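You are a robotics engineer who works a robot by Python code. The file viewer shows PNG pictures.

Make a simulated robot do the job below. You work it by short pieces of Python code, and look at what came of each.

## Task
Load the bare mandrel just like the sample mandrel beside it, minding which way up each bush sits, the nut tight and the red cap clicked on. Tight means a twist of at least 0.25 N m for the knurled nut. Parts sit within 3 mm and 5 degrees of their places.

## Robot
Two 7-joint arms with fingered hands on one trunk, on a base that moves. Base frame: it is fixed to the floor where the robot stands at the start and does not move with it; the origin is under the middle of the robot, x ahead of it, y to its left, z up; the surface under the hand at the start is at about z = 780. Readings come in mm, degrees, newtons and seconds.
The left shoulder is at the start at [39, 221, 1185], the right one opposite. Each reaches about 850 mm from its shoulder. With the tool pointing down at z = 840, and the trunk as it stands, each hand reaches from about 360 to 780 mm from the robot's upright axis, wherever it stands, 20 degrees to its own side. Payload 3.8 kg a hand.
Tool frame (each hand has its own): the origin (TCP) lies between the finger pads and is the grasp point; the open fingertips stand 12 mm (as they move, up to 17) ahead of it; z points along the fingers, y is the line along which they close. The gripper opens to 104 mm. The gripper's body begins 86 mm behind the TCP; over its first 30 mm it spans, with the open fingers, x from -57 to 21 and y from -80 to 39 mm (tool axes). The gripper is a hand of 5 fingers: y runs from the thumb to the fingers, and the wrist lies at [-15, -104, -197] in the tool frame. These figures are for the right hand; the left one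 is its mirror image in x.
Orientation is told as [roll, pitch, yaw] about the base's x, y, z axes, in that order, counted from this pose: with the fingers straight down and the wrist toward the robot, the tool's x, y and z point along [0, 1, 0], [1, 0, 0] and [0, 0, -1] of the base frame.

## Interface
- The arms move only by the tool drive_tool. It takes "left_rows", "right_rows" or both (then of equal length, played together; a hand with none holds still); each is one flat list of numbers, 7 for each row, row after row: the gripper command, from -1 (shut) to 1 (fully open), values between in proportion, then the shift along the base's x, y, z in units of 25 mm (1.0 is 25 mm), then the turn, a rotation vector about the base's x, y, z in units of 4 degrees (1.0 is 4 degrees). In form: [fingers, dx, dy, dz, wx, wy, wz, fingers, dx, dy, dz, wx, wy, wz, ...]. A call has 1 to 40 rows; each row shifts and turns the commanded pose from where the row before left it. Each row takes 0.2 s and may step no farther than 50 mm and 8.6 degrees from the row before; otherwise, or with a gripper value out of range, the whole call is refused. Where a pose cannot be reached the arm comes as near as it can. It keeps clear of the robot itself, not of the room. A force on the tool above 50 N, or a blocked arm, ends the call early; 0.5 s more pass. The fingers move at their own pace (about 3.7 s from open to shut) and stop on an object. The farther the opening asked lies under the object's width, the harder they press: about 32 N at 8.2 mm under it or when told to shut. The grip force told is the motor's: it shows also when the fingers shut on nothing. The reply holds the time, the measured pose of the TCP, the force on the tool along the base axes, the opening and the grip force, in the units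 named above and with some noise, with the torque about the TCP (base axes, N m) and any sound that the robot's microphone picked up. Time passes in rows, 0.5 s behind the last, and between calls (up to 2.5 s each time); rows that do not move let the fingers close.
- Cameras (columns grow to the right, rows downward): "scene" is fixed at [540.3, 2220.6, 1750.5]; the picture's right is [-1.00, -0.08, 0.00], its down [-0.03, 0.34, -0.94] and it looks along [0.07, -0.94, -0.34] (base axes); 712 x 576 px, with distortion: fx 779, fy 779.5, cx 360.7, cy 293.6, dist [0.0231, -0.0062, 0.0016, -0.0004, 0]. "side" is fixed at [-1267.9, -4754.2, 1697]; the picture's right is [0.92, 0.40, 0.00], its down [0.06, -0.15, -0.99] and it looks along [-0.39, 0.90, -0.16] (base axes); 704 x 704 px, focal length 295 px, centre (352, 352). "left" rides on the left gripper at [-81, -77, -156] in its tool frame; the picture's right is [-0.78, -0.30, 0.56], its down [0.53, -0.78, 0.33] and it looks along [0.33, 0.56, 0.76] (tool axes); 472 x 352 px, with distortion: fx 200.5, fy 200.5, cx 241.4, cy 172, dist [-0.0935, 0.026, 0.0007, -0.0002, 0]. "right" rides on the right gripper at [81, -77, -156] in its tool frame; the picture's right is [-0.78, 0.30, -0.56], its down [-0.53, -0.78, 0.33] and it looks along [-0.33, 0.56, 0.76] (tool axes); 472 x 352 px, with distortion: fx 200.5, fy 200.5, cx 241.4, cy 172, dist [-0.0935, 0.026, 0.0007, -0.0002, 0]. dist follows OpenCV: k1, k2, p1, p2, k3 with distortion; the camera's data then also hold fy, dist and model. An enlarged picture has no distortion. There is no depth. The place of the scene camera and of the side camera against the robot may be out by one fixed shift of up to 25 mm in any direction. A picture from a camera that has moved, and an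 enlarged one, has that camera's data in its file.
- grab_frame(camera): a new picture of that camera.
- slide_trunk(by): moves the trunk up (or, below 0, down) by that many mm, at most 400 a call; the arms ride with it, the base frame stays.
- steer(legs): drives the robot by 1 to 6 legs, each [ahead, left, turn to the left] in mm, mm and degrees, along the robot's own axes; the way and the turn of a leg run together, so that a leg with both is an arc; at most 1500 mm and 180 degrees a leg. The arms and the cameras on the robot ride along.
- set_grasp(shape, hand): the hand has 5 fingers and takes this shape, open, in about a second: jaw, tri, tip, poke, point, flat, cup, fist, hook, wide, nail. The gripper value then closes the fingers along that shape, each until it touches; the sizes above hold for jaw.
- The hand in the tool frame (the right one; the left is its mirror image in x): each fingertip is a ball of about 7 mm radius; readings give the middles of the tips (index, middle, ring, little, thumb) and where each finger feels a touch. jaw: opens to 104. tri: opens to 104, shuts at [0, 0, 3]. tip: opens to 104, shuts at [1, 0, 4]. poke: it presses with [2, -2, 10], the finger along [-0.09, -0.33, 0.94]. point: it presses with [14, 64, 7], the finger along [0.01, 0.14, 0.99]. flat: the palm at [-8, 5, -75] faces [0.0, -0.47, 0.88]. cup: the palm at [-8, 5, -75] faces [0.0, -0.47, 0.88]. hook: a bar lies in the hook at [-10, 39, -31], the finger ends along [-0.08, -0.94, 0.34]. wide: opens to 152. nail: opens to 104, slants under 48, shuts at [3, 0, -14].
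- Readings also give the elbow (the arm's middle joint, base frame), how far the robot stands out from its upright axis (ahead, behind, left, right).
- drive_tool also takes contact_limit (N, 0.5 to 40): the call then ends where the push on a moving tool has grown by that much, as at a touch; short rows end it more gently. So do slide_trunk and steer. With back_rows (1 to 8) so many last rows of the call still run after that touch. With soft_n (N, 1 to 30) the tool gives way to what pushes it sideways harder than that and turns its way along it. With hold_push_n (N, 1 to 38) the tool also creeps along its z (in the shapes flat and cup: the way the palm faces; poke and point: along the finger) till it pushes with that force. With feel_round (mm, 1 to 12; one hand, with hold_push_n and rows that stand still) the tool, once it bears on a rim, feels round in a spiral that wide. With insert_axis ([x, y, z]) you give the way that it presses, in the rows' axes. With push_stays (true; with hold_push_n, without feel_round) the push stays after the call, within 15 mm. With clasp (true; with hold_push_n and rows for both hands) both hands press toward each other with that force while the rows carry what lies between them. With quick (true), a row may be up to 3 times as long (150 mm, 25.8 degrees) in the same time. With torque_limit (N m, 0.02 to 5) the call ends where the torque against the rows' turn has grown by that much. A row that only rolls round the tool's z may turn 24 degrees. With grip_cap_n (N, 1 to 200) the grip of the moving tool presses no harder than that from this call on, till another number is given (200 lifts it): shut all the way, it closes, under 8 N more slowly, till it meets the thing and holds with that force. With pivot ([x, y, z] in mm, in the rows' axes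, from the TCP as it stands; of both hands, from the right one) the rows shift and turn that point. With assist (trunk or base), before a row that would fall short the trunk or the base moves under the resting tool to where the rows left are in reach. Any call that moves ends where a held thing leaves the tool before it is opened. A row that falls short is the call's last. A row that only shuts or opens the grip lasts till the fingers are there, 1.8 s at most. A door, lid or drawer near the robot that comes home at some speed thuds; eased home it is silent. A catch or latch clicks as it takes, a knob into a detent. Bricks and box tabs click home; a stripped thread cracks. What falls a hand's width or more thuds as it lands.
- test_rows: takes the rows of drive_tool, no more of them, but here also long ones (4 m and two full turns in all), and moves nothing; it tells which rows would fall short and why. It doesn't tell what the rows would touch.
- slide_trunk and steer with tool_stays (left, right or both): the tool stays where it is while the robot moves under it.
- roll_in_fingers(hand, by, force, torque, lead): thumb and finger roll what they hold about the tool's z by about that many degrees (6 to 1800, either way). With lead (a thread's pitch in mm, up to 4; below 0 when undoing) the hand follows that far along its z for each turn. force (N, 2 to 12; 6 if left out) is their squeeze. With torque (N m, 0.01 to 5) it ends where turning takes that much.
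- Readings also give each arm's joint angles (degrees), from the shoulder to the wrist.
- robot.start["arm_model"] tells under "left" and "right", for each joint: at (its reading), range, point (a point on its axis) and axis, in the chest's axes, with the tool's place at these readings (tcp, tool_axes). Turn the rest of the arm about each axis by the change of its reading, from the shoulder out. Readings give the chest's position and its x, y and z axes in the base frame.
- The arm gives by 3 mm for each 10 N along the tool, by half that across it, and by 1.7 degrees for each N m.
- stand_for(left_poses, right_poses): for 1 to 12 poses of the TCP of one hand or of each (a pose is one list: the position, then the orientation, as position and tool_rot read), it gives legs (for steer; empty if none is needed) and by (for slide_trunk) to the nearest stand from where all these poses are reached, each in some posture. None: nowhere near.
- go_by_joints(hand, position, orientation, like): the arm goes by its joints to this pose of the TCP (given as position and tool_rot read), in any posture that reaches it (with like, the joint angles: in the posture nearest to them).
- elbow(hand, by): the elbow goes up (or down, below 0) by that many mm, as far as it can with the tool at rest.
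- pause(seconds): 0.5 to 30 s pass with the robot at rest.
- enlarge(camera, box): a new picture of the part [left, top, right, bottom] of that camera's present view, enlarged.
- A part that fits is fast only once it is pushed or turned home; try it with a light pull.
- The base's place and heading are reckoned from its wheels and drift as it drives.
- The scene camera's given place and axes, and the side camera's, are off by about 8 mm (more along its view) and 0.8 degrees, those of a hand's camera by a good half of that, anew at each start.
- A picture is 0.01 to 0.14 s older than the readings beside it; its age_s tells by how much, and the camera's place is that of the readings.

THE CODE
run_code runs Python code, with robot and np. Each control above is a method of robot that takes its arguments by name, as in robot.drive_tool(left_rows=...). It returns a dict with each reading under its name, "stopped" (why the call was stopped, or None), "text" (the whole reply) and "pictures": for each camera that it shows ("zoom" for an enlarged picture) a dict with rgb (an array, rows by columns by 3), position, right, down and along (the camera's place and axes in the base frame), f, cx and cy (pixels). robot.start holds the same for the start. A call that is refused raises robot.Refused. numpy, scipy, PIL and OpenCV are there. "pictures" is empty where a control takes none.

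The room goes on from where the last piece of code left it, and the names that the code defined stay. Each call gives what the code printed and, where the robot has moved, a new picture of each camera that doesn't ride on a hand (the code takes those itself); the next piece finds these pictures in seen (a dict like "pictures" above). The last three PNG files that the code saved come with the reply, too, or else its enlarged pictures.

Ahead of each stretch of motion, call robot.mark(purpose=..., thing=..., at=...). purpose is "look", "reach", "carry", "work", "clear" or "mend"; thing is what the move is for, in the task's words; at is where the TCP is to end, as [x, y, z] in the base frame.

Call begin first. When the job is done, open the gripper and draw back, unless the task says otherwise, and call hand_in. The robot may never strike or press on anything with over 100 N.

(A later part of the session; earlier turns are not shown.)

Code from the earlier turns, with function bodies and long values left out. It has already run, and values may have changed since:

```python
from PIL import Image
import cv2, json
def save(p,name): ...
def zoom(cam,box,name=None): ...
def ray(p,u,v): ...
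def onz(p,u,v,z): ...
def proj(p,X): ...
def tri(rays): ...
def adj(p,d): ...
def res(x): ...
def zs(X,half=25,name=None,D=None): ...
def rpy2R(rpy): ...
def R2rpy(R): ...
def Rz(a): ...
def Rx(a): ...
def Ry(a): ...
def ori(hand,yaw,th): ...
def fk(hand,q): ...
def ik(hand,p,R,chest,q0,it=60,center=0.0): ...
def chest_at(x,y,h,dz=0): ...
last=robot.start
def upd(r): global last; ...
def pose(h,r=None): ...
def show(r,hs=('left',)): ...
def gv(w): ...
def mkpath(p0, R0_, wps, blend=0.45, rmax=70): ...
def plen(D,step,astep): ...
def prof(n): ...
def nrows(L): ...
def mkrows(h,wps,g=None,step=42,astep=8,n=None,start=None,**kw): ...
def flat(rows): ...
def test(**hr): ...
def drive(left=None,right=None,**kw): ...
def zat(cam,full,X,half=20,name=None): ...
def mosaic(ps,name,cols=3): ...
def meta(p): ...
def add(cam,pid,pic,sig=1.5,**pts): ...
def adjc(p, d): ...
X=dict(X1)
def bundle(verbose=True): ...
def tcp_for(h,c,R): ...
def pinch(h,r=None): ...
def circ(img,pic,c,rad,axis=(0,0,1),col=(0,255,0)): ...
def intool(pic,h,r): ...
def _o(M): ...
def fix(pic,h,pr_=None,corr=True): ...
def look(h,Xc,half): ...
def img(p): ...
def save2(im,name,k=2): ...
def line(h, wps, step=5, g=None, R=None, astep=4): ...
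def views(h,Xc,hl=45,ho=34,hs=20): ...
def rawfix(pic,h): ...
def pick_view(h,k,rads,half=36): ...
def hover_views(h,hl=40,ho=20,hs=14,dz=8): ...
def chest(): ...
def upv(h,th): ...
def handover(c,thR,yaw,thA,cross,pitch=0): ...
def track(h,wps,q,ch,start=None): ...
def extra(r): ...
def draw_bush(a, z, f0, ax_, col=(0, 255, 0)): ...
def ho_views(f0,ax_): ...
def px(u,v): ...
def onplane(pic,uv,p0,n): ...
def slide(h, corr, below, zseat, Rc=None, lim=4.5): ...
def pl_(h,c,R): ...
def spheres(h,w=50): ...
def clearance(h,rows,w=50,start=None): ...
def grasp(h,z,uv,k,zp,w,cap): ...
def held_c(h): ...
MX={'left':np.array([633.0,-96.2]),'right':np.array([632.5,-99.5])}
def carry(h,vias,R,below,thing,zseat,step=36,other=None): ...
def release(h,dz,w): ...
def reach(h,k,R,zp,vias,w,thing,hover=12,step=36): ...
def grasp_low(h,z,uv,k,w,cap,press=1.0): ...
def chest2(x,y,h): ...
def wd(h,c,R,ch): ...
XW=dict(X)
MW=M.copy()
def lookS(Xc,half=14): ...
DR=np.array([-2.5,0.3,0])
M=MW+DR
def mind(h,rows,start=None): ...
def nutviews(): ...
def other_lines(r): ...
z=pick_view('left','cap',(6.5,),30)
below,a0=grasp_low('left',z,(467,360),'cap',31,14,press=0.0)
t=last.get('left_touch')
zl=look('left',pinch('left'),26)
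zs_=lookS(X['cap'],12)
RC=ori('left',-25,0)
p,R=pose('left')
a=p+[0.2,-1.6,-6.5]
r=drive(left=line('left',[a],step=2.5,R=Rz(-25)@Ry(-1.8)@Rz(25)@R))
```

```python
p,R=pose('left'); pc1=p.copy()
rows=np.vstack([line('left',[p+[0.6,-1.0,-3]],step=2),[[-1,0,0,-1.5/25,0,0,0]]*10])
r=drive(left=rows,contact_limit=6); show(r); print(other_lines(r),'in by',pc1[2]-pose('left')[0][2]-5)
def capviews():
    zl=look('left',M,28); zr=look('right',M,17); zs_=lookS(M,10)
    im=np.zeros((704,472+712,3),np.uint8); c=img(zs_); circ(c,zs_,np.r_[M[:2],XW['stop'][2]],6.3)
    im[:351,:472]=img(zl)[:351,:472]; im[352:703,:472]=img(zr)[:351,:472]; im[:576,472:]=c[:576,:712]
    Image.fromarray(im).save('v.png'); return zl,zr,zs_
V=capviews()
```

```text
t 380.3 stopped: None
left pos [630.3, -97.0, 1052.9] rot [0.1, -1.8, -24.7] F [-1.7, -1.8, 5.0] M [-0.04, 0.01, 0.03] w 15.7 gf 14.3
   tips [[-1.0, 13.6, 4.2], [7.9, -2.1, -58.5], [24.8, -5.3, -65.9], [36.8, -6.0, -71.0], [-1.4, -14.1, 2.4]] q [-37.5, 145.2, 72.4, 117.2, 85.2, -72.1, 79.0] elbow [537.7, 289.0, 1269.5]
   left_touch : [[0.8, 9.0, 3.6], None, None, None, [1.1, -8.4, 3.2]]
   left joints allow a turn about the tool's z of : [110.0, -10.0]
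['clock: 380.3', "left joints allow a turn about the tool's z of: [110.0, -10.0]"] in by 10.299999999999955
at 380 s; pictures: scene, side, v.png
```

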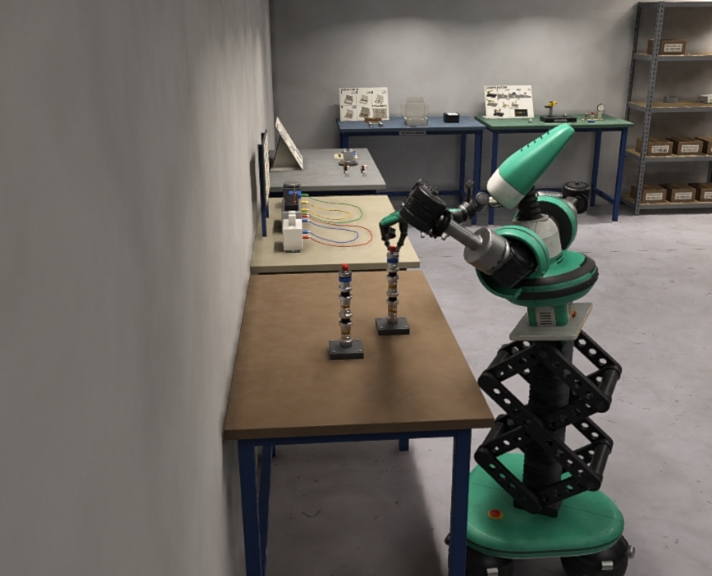

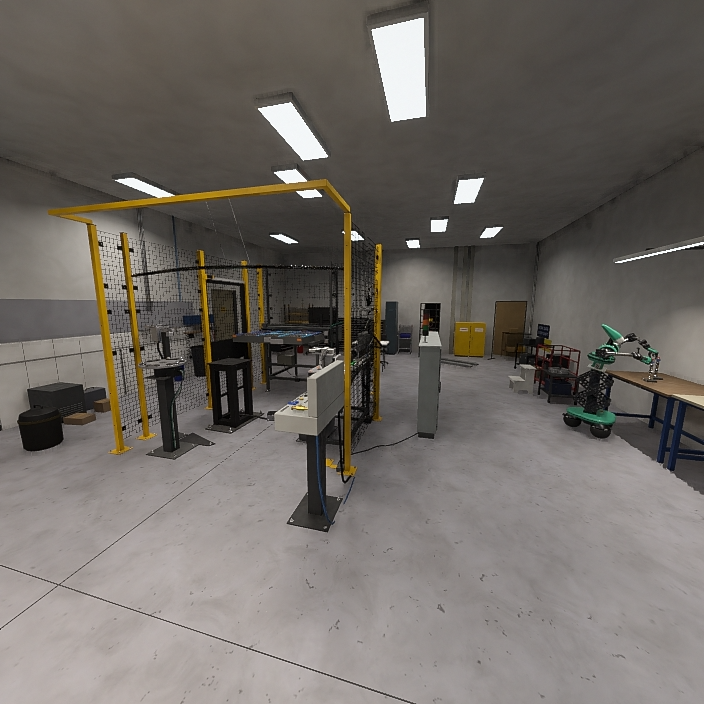

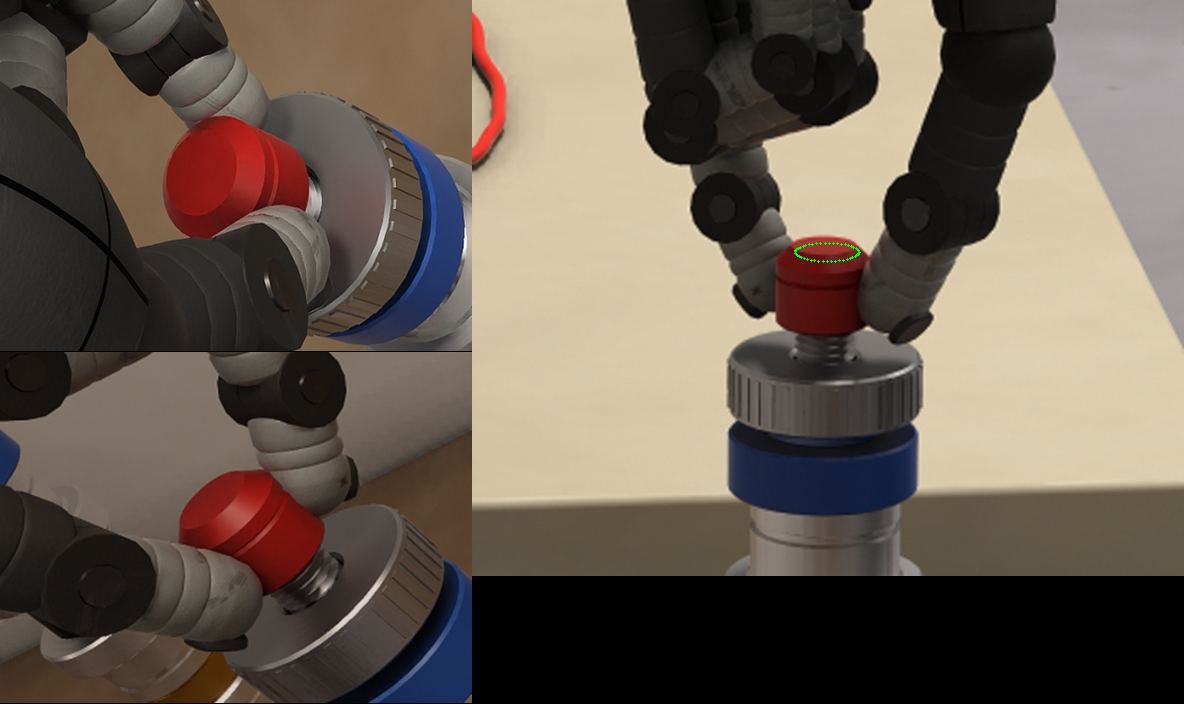

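```python
robot.mark(purpose='work',thing='red cap',at=[629.8,-97.3,1050])
rows=[[-1,-0.5/25,-0.4/25,-0.7/25,0,0,0]]+[[-1,0,0,-0.9/25,0,0,0]]*7
r=drive(left=rows,contact_limit=14,grip_cap_n=22); show(r); print(other_lines(r))
V=capviews()
```

```text
t 382.2 stopped: None
left pos [629.6, -97.3, 1049.3] rot [0.1, -2.2, -24.5] F [-2.0, -1.2, 11.4] M [-0.02, 0.02, 0.02] w 13.6 gf 22.0
   tips [[-1.9, 11.6, 2.6], [8.2, -1.8, -57.5], [24.8, -5.3, -65.9], [36.8, -6.0, -71.0], [-1.3, -13.2, 2.4]] q [-37.6, 145.2, 72.0, 117.7, 84.5, -71.7, 79.9] elbow [540.0, 291.0, 1273.1]
   left_touch : [[-1.4, 7.7, 3.1], None, None, None, [-0.2, -8.7, 2.2]]
   left joints allow a turn about the tool's z of : [110.0, -10.0]
   heard : snap
['clock: 382.2', "left joints allow a turn about the tool's z of: [110.0, -10.0]", 'heard: snap']
at 382 s; pictures: scene, side, v.png
```

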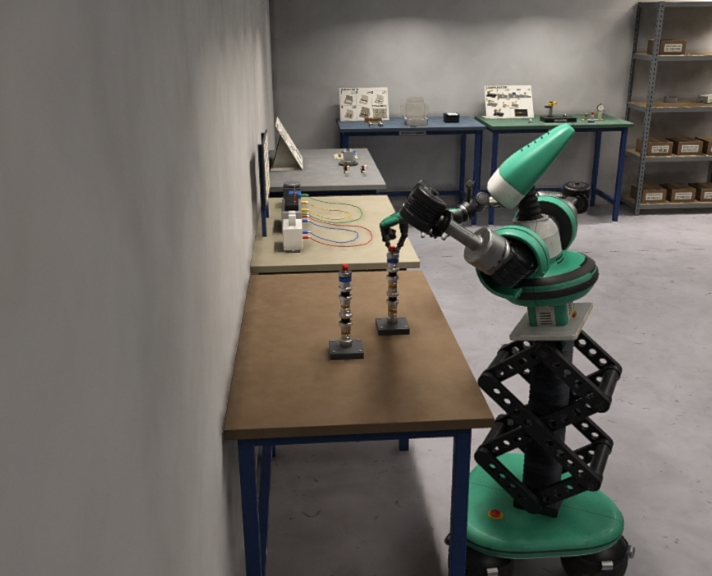

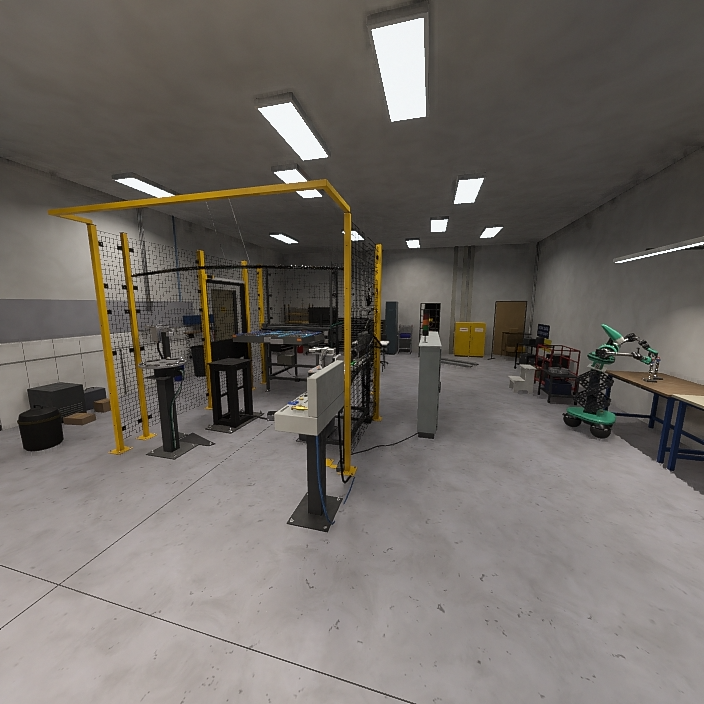

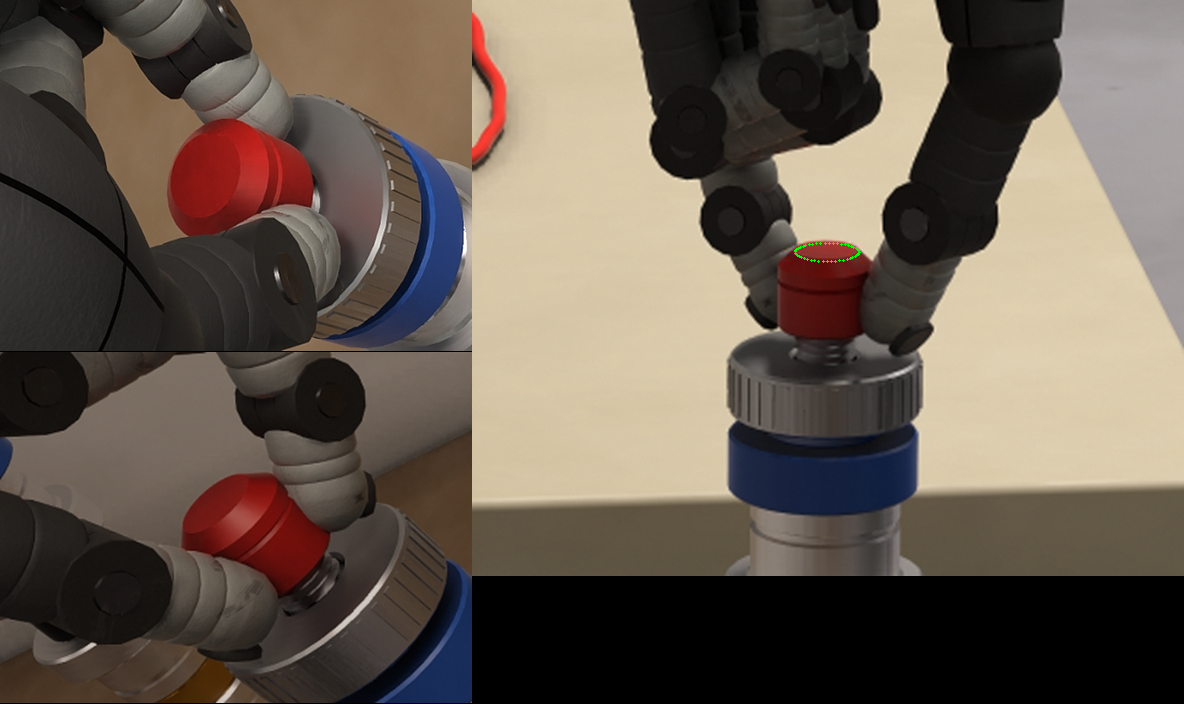

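```python
r=drive(left=[[-1,-0.1/25,0,1.3/25,0,0,0]]*4+[[-1,0,0,0,0,0,0]]*2,grip_cap_n=8); show(r); print(other_lines(r))
V=capviews()
```

```text
t 383.7 stopped: None
left pos [629.1, -98.5, 1050.9] rot [-0.2, -2.0, -24.8] F [-0.2, -3.3, 2.4] M [-0.04, 0.0, -0.03] w 14.2 gf 8.2
   tips [[-1.7, 13.2, 3.5], [8.2, -1.8, -57.5], [24.8, -5.3, -65.9], [36.8, -6.0, -71.0], [-1.7, -14.1, 2.3]] q [-37.4, 144.9, 72.1, 117.7, 85.0, -71.6, 79.6] elbow [540.6, 289.9, 1270.8]
   left_mean force : [-0.35, -2.3, 2.73]
   left_touch : [[-0.1, 9.1, 3.6], None, None, None, [0.6, -8.8, 2.6]]
   right_mean force : [-0.35, 0.02, -0.08]
   left joints allow a turn about the tool's z of : [110.0, -10.0]
['clock: 383.7', "left joints allow a turn about the tool's z of: [110.0, -10.0]"]
at 384 s; pictures: scene, side, v.png
```

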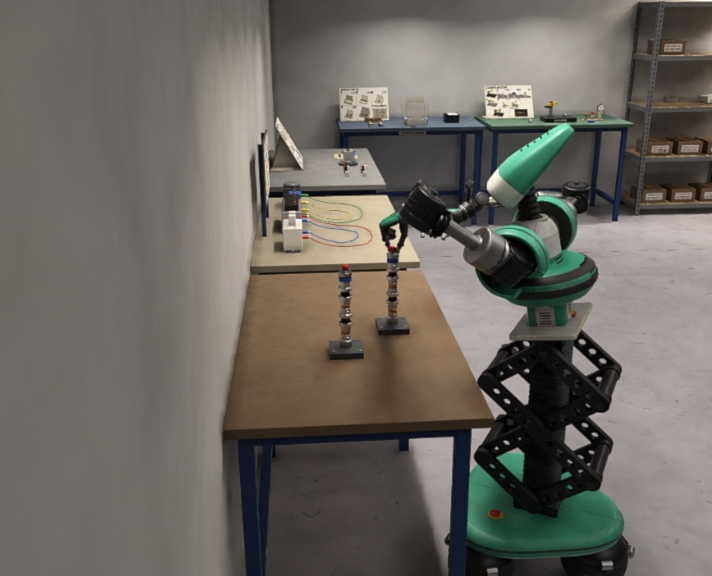

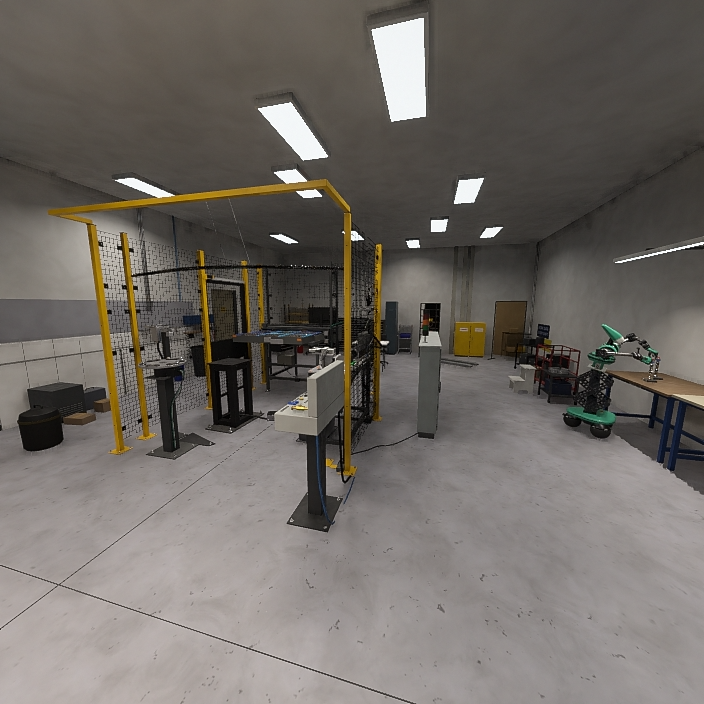

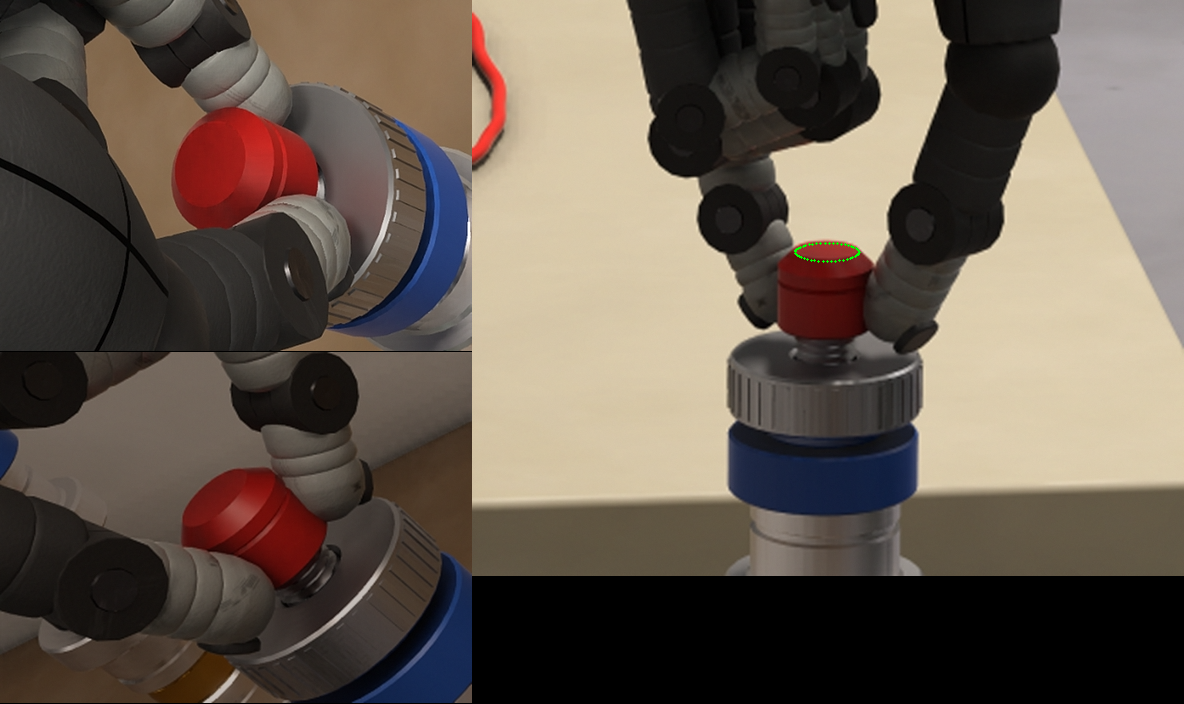

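```python
r=drive(left=[[-1,0,-0.3/25,1.3/25,0,0,0]]*2+[[-1,0,0,0,0,0,0]]*3); show(r); print(other_lines(r))
V=capviews()
```

```text
t 384.8 stopped: None
left pos [629.9, -97.7, 1051.2] rot [-0.2, -1.8, -24.7] F [-0.9, -2.9, 0.9] M [0.0, -0.03, -0.03] w 13.9 gf 7.2
   tips [[-1.7, 13.2, 3.5], [8.2, -1.8, -57.5], [24.8, -5.3, -65.9], [36.8, -6.0, -71.0], [-1.7, -14.1, 2.3]] q [-37.4, 145.0, 72.2, 117.6, 85.3, -71.7, 79.4] elbow [539.7, 289.9, 1271.3]
   left_mean force : [-0.59, -2.49, 0.6]
   left_touch : [[-0.8, 8.8, 3.8], None, None, None, [-0.8, -8.9, 3.4]]
   right_mean force : [0.41, 0.23, -0.25]
   left joints allow a turn about the tool's z of : [110.0, -10.0]
['clock: 384.8', "left joints allow a turn about the tool's z of: [110.0, -10.0]"]
at 385 s; pictures: scene, side, v.png
```

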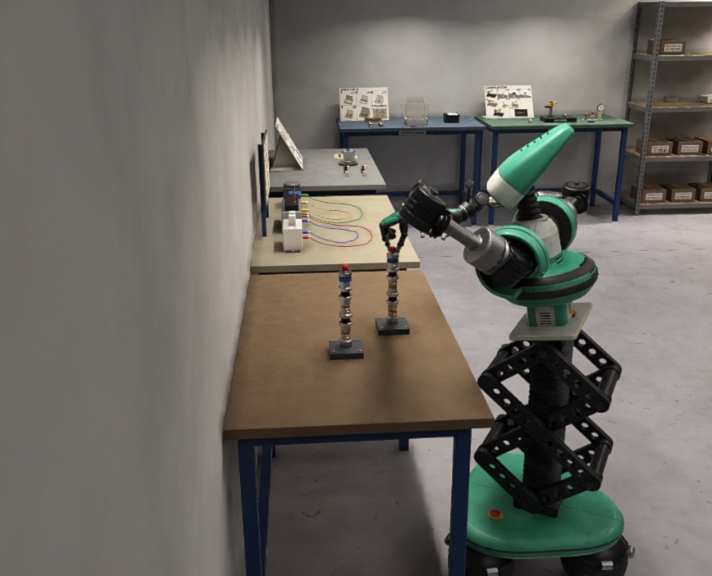

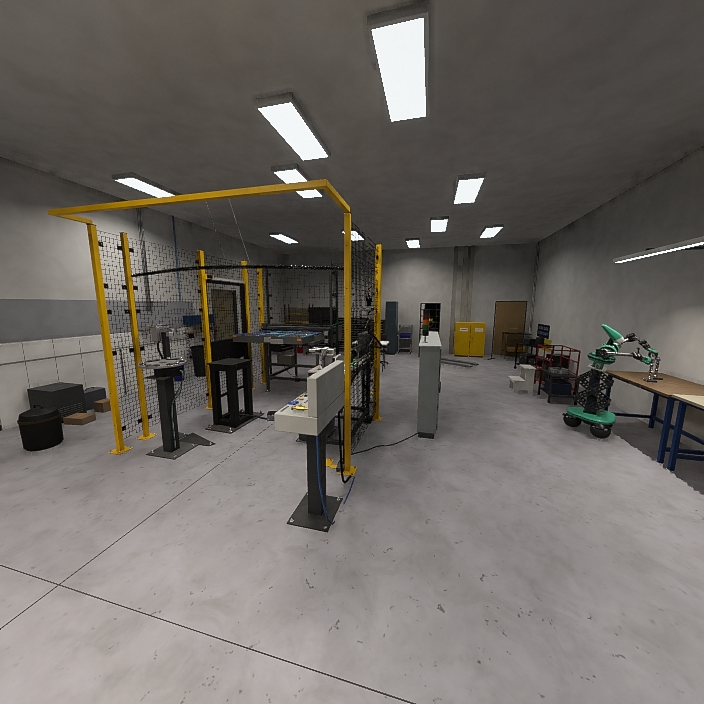

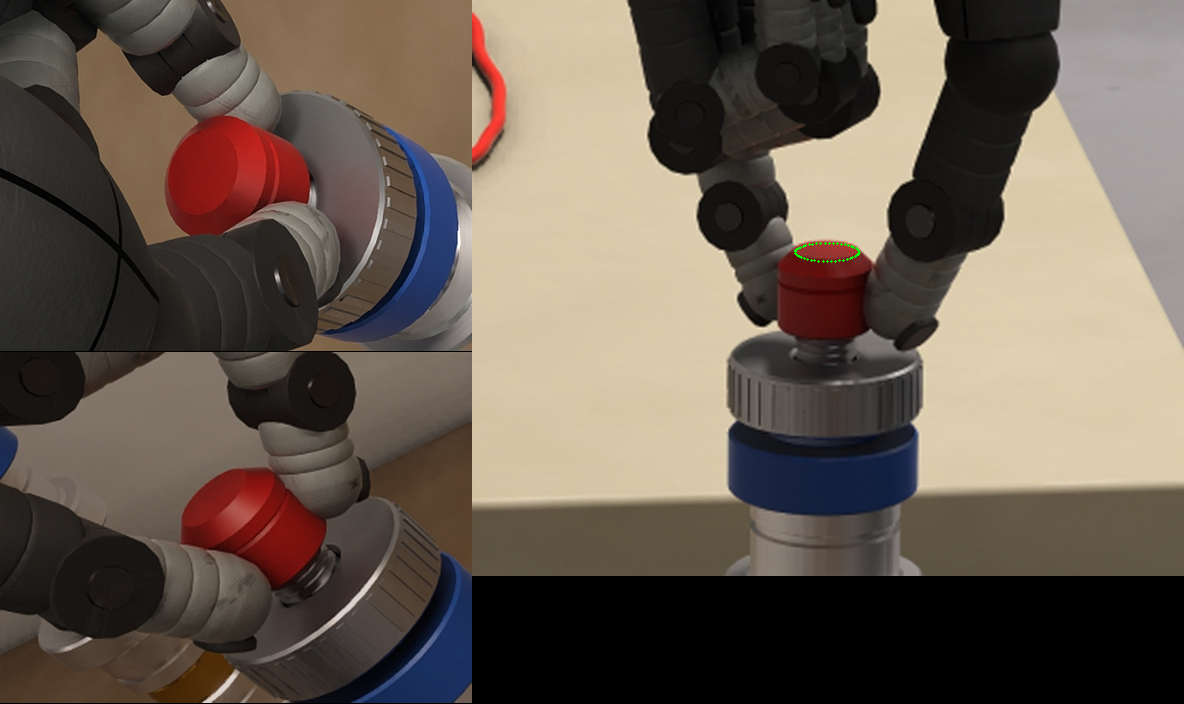

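```python
r=drive(left=[[-1,0,0,1.1/25,0,0,0]]*2+[[-1,0,0,0,0,0,0]]*3); show(r); print(other_lines(r))
V=capviews()
```

```text
t 385.9 stopped: None
left pos [629.3, -97.9, 1052.4] rot [-0.1, -1.7, -24.8] F [-0.1, -2.1, -2.6] M [-0.04, -0.02, 0.01] w 13.8 gf 8.5
   tips [[-1.7, 13.2, 3.5], [8.2, -1.8, -57.5], [24.8, -5.3, -65.9], [36.8, -6.0, -71.0], [-1.7, -14.1, 2.3]] q [-38.3, 144.8, 73.3, 117.4, 85.0, -72.6, 79.1] elbow [541.1, 289.6, 1264.4]
   left_mean force : [-0.59, -2.44, -2.42]
   left_touch : [[0.2, 8.2, 4.4], None, None, None, [-0.5, -8.7, 2.0]]
   right_mean force : [-0.13, -0.2, 0.17]
   left joints allow a turn about the tool's z of : [110.0, -10.0]
['clock: 385.9', "left joints allow a turn about the tool's z of: [110.0, -10.0]"]
at 386 s; pictures: scene, side, v.png
```

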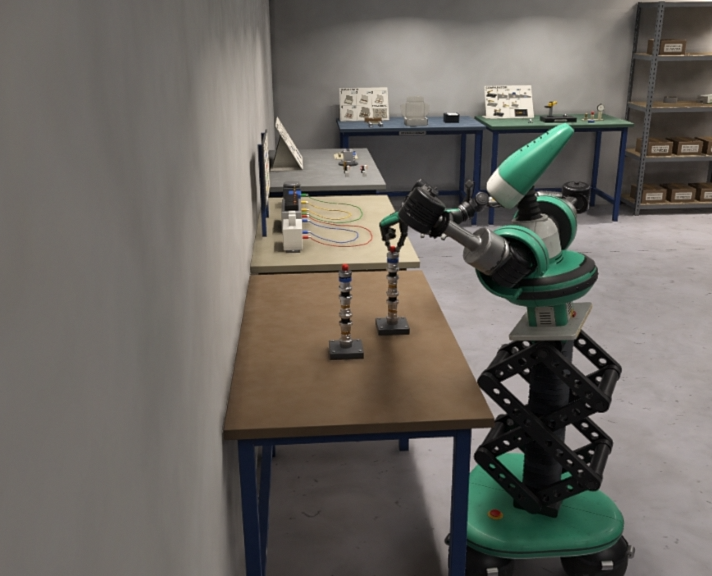

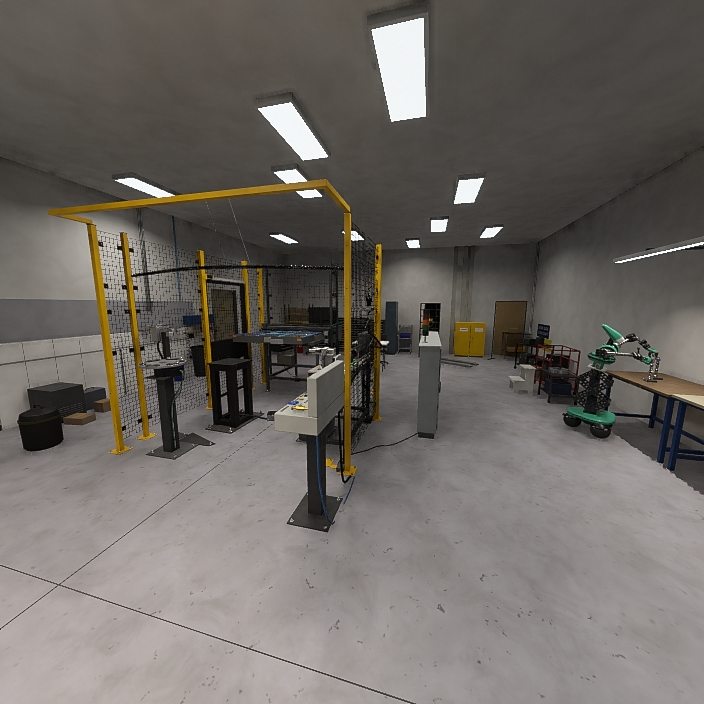

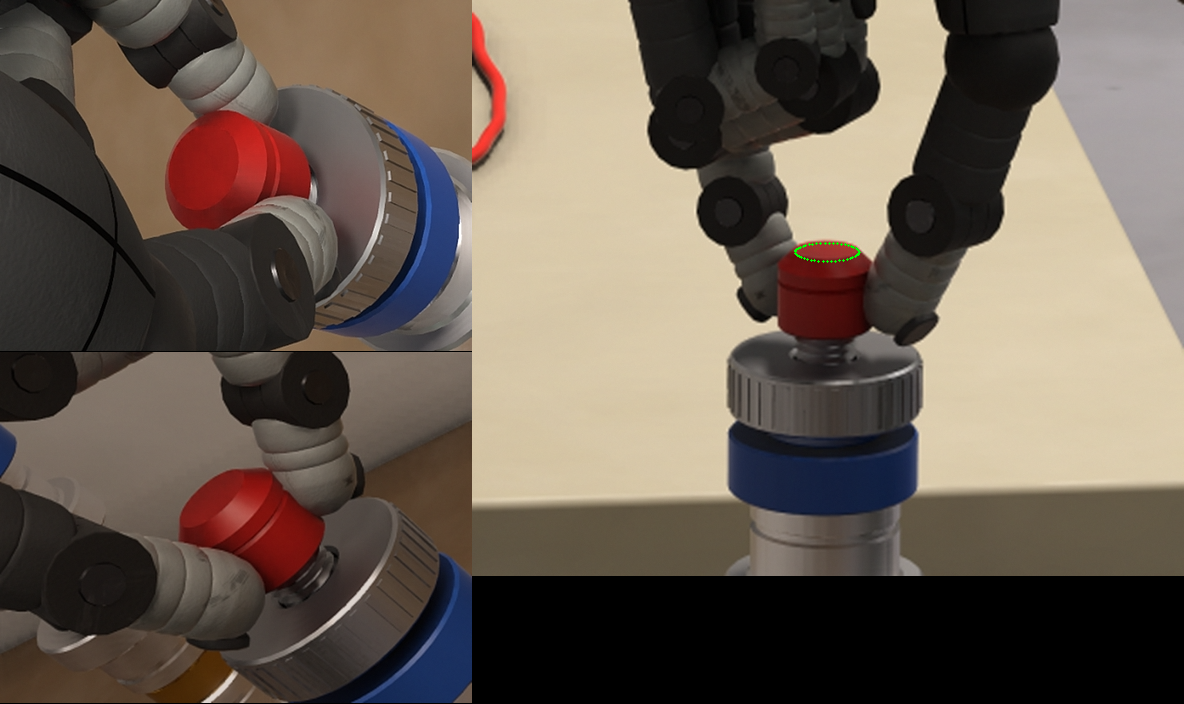

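```python
p,R=pose('left'); E=np.array([600,40,1190.])
rows=mkrows('left',[(p+[0,0,70],R),(E,ori('left',-30,10))],step=30,g=1.0)
tx=test(left=rows); print(tx.split('\n')[0],clearance('left',rows,104)); assert tx.startswith('every')
robot.mark(purpose='clear',thing='red cap',at=E.tolist())
r=drive(left=np.vstack([[[gv(40),0,0,0,0,0,0]],rows])); show(r,('left','right')); print(other_lines(r))
za=zoom('scene',[310,240,430,365],'a.png')
# the sample's heights laid over both stacks
zs_=[814.3]; 
for h_ in (27.6,10,27.6,17,27.6,10,27.6,17,27.6,12,16): zs_.append(zs_[-1]+h_)
ims=[]
for c in (XW['stop'],MW):
    q=lookS(np.r_[c[:2],935]+DR,44); a=img(q)
    for z_ in zs_+[1057.4]:
        u,v=proj(q,np.r_[c[:2],z_]+DR+[26,0,0]); cv2.line(a,(int(u)-14,int(round(v))),(int(u),int(round(v))),(0,255,0),1)
    ims.append(a[:576,230:480])
save2(np.hstack(ims),'b.png')
```

```text
every row is in reach {'sample': 161, 'mandrel': -27, 'wall': 430, 'bench': 261}
t 389.6 stopped: None
left pos [600.6, 40.7, 1189.3] rot [-10.1, -0.2, -30.1] F [-0.2, -0.4, 1.2] M [-0.02, 0.03, 0.0] w 94.2 gf 0.0
   tips [[0.0, 54.3, 3.7], [9.2, -2.9, -47.8], [24.9, -6.1, -54.5], [37.3, -8.0, -62.0], [-0.7, -58.8, 0.6]] q [-27.0, 116.1, 85.6, 119.2, 109.1, -83.9, 53.6] elbow [482.4, 423.5, 1229.4]
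right pos [505.1, -275.0, 1043.0] rot [59.9, 0.5, -20.2] F [0.0, 0.1, -0.3] M [-0.02, -0.04, 0.02] w 56.8 gf 0.0
   tips [[-0.7, 35.0, 4.0], [-7.8, -3.3, -48.9], [-24.7, -7.1, -55.6], [-36.1, -7.9, -62.0], [0.6, -35.7, 2.9]] q [74.6, 104.0, -61.5, 135.8, -49.2, 26.6, -146.9] elbow [20.5, -451.5, 1140.7]
   left joints allow a turn about the tool's z of : [140.0, -80.0]
['clock: 389.6', "left joints allow a turn about the tool's z of: [140.0, -80.0]"]
at 390 s; pictures: scene, side, a.png, b.png
```

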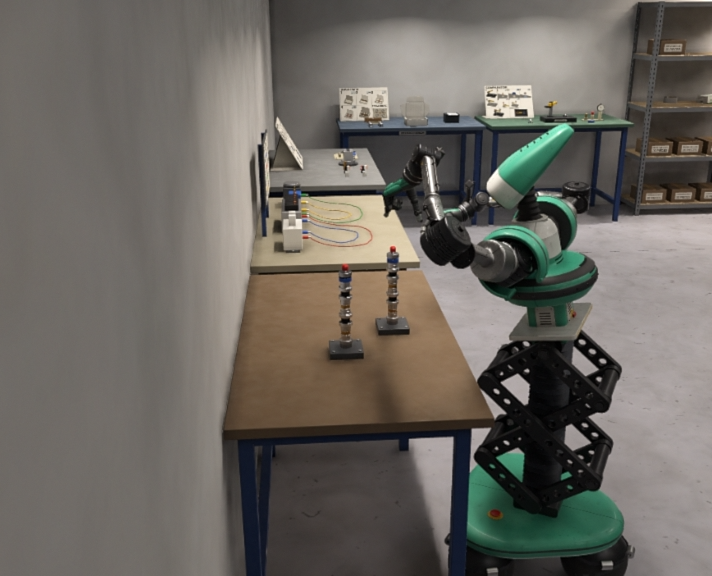

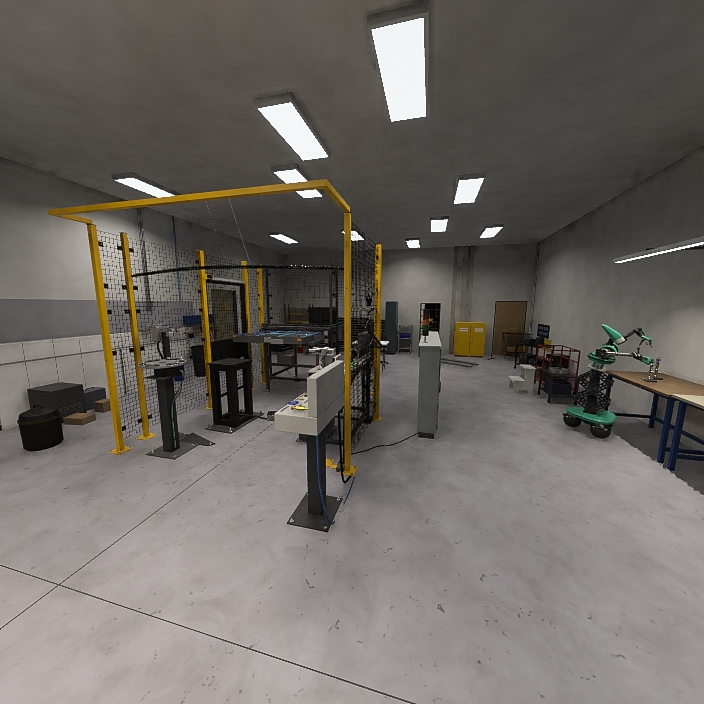

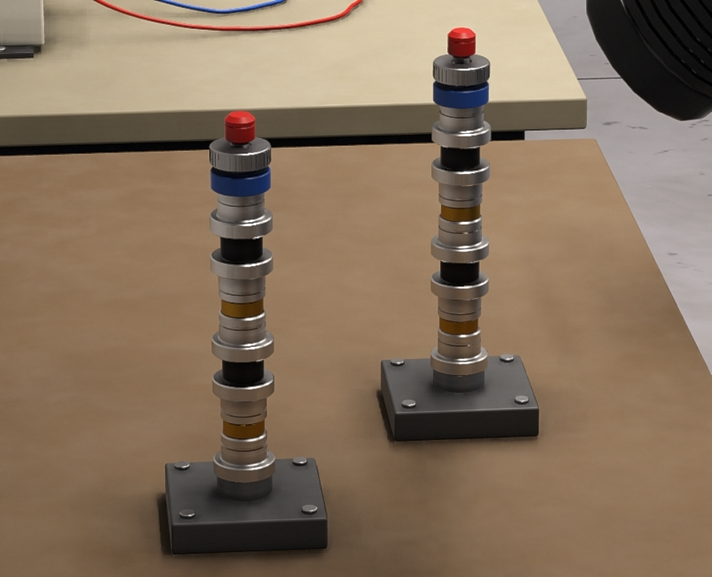

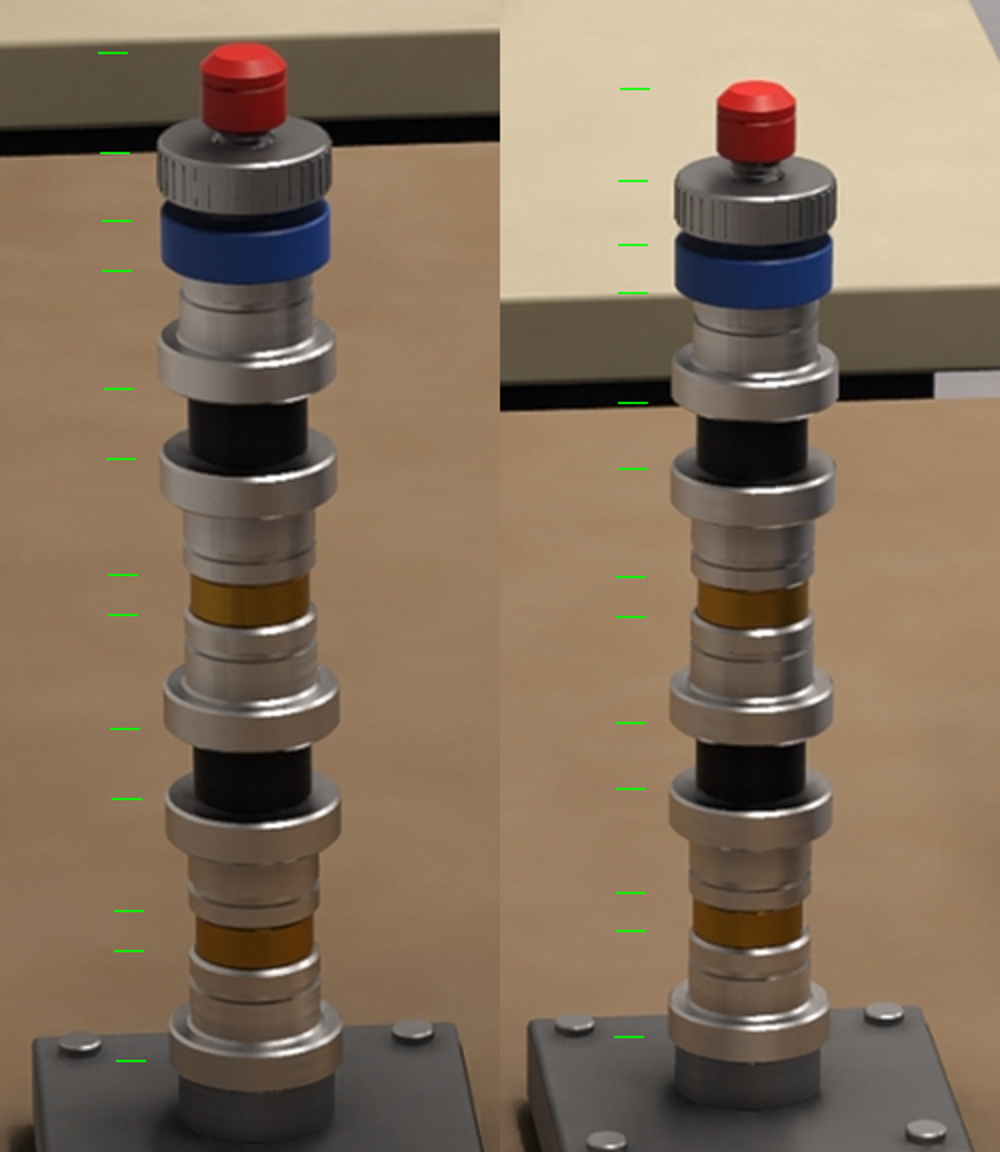

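Request:
hand_in()

```text
Handed in.
```

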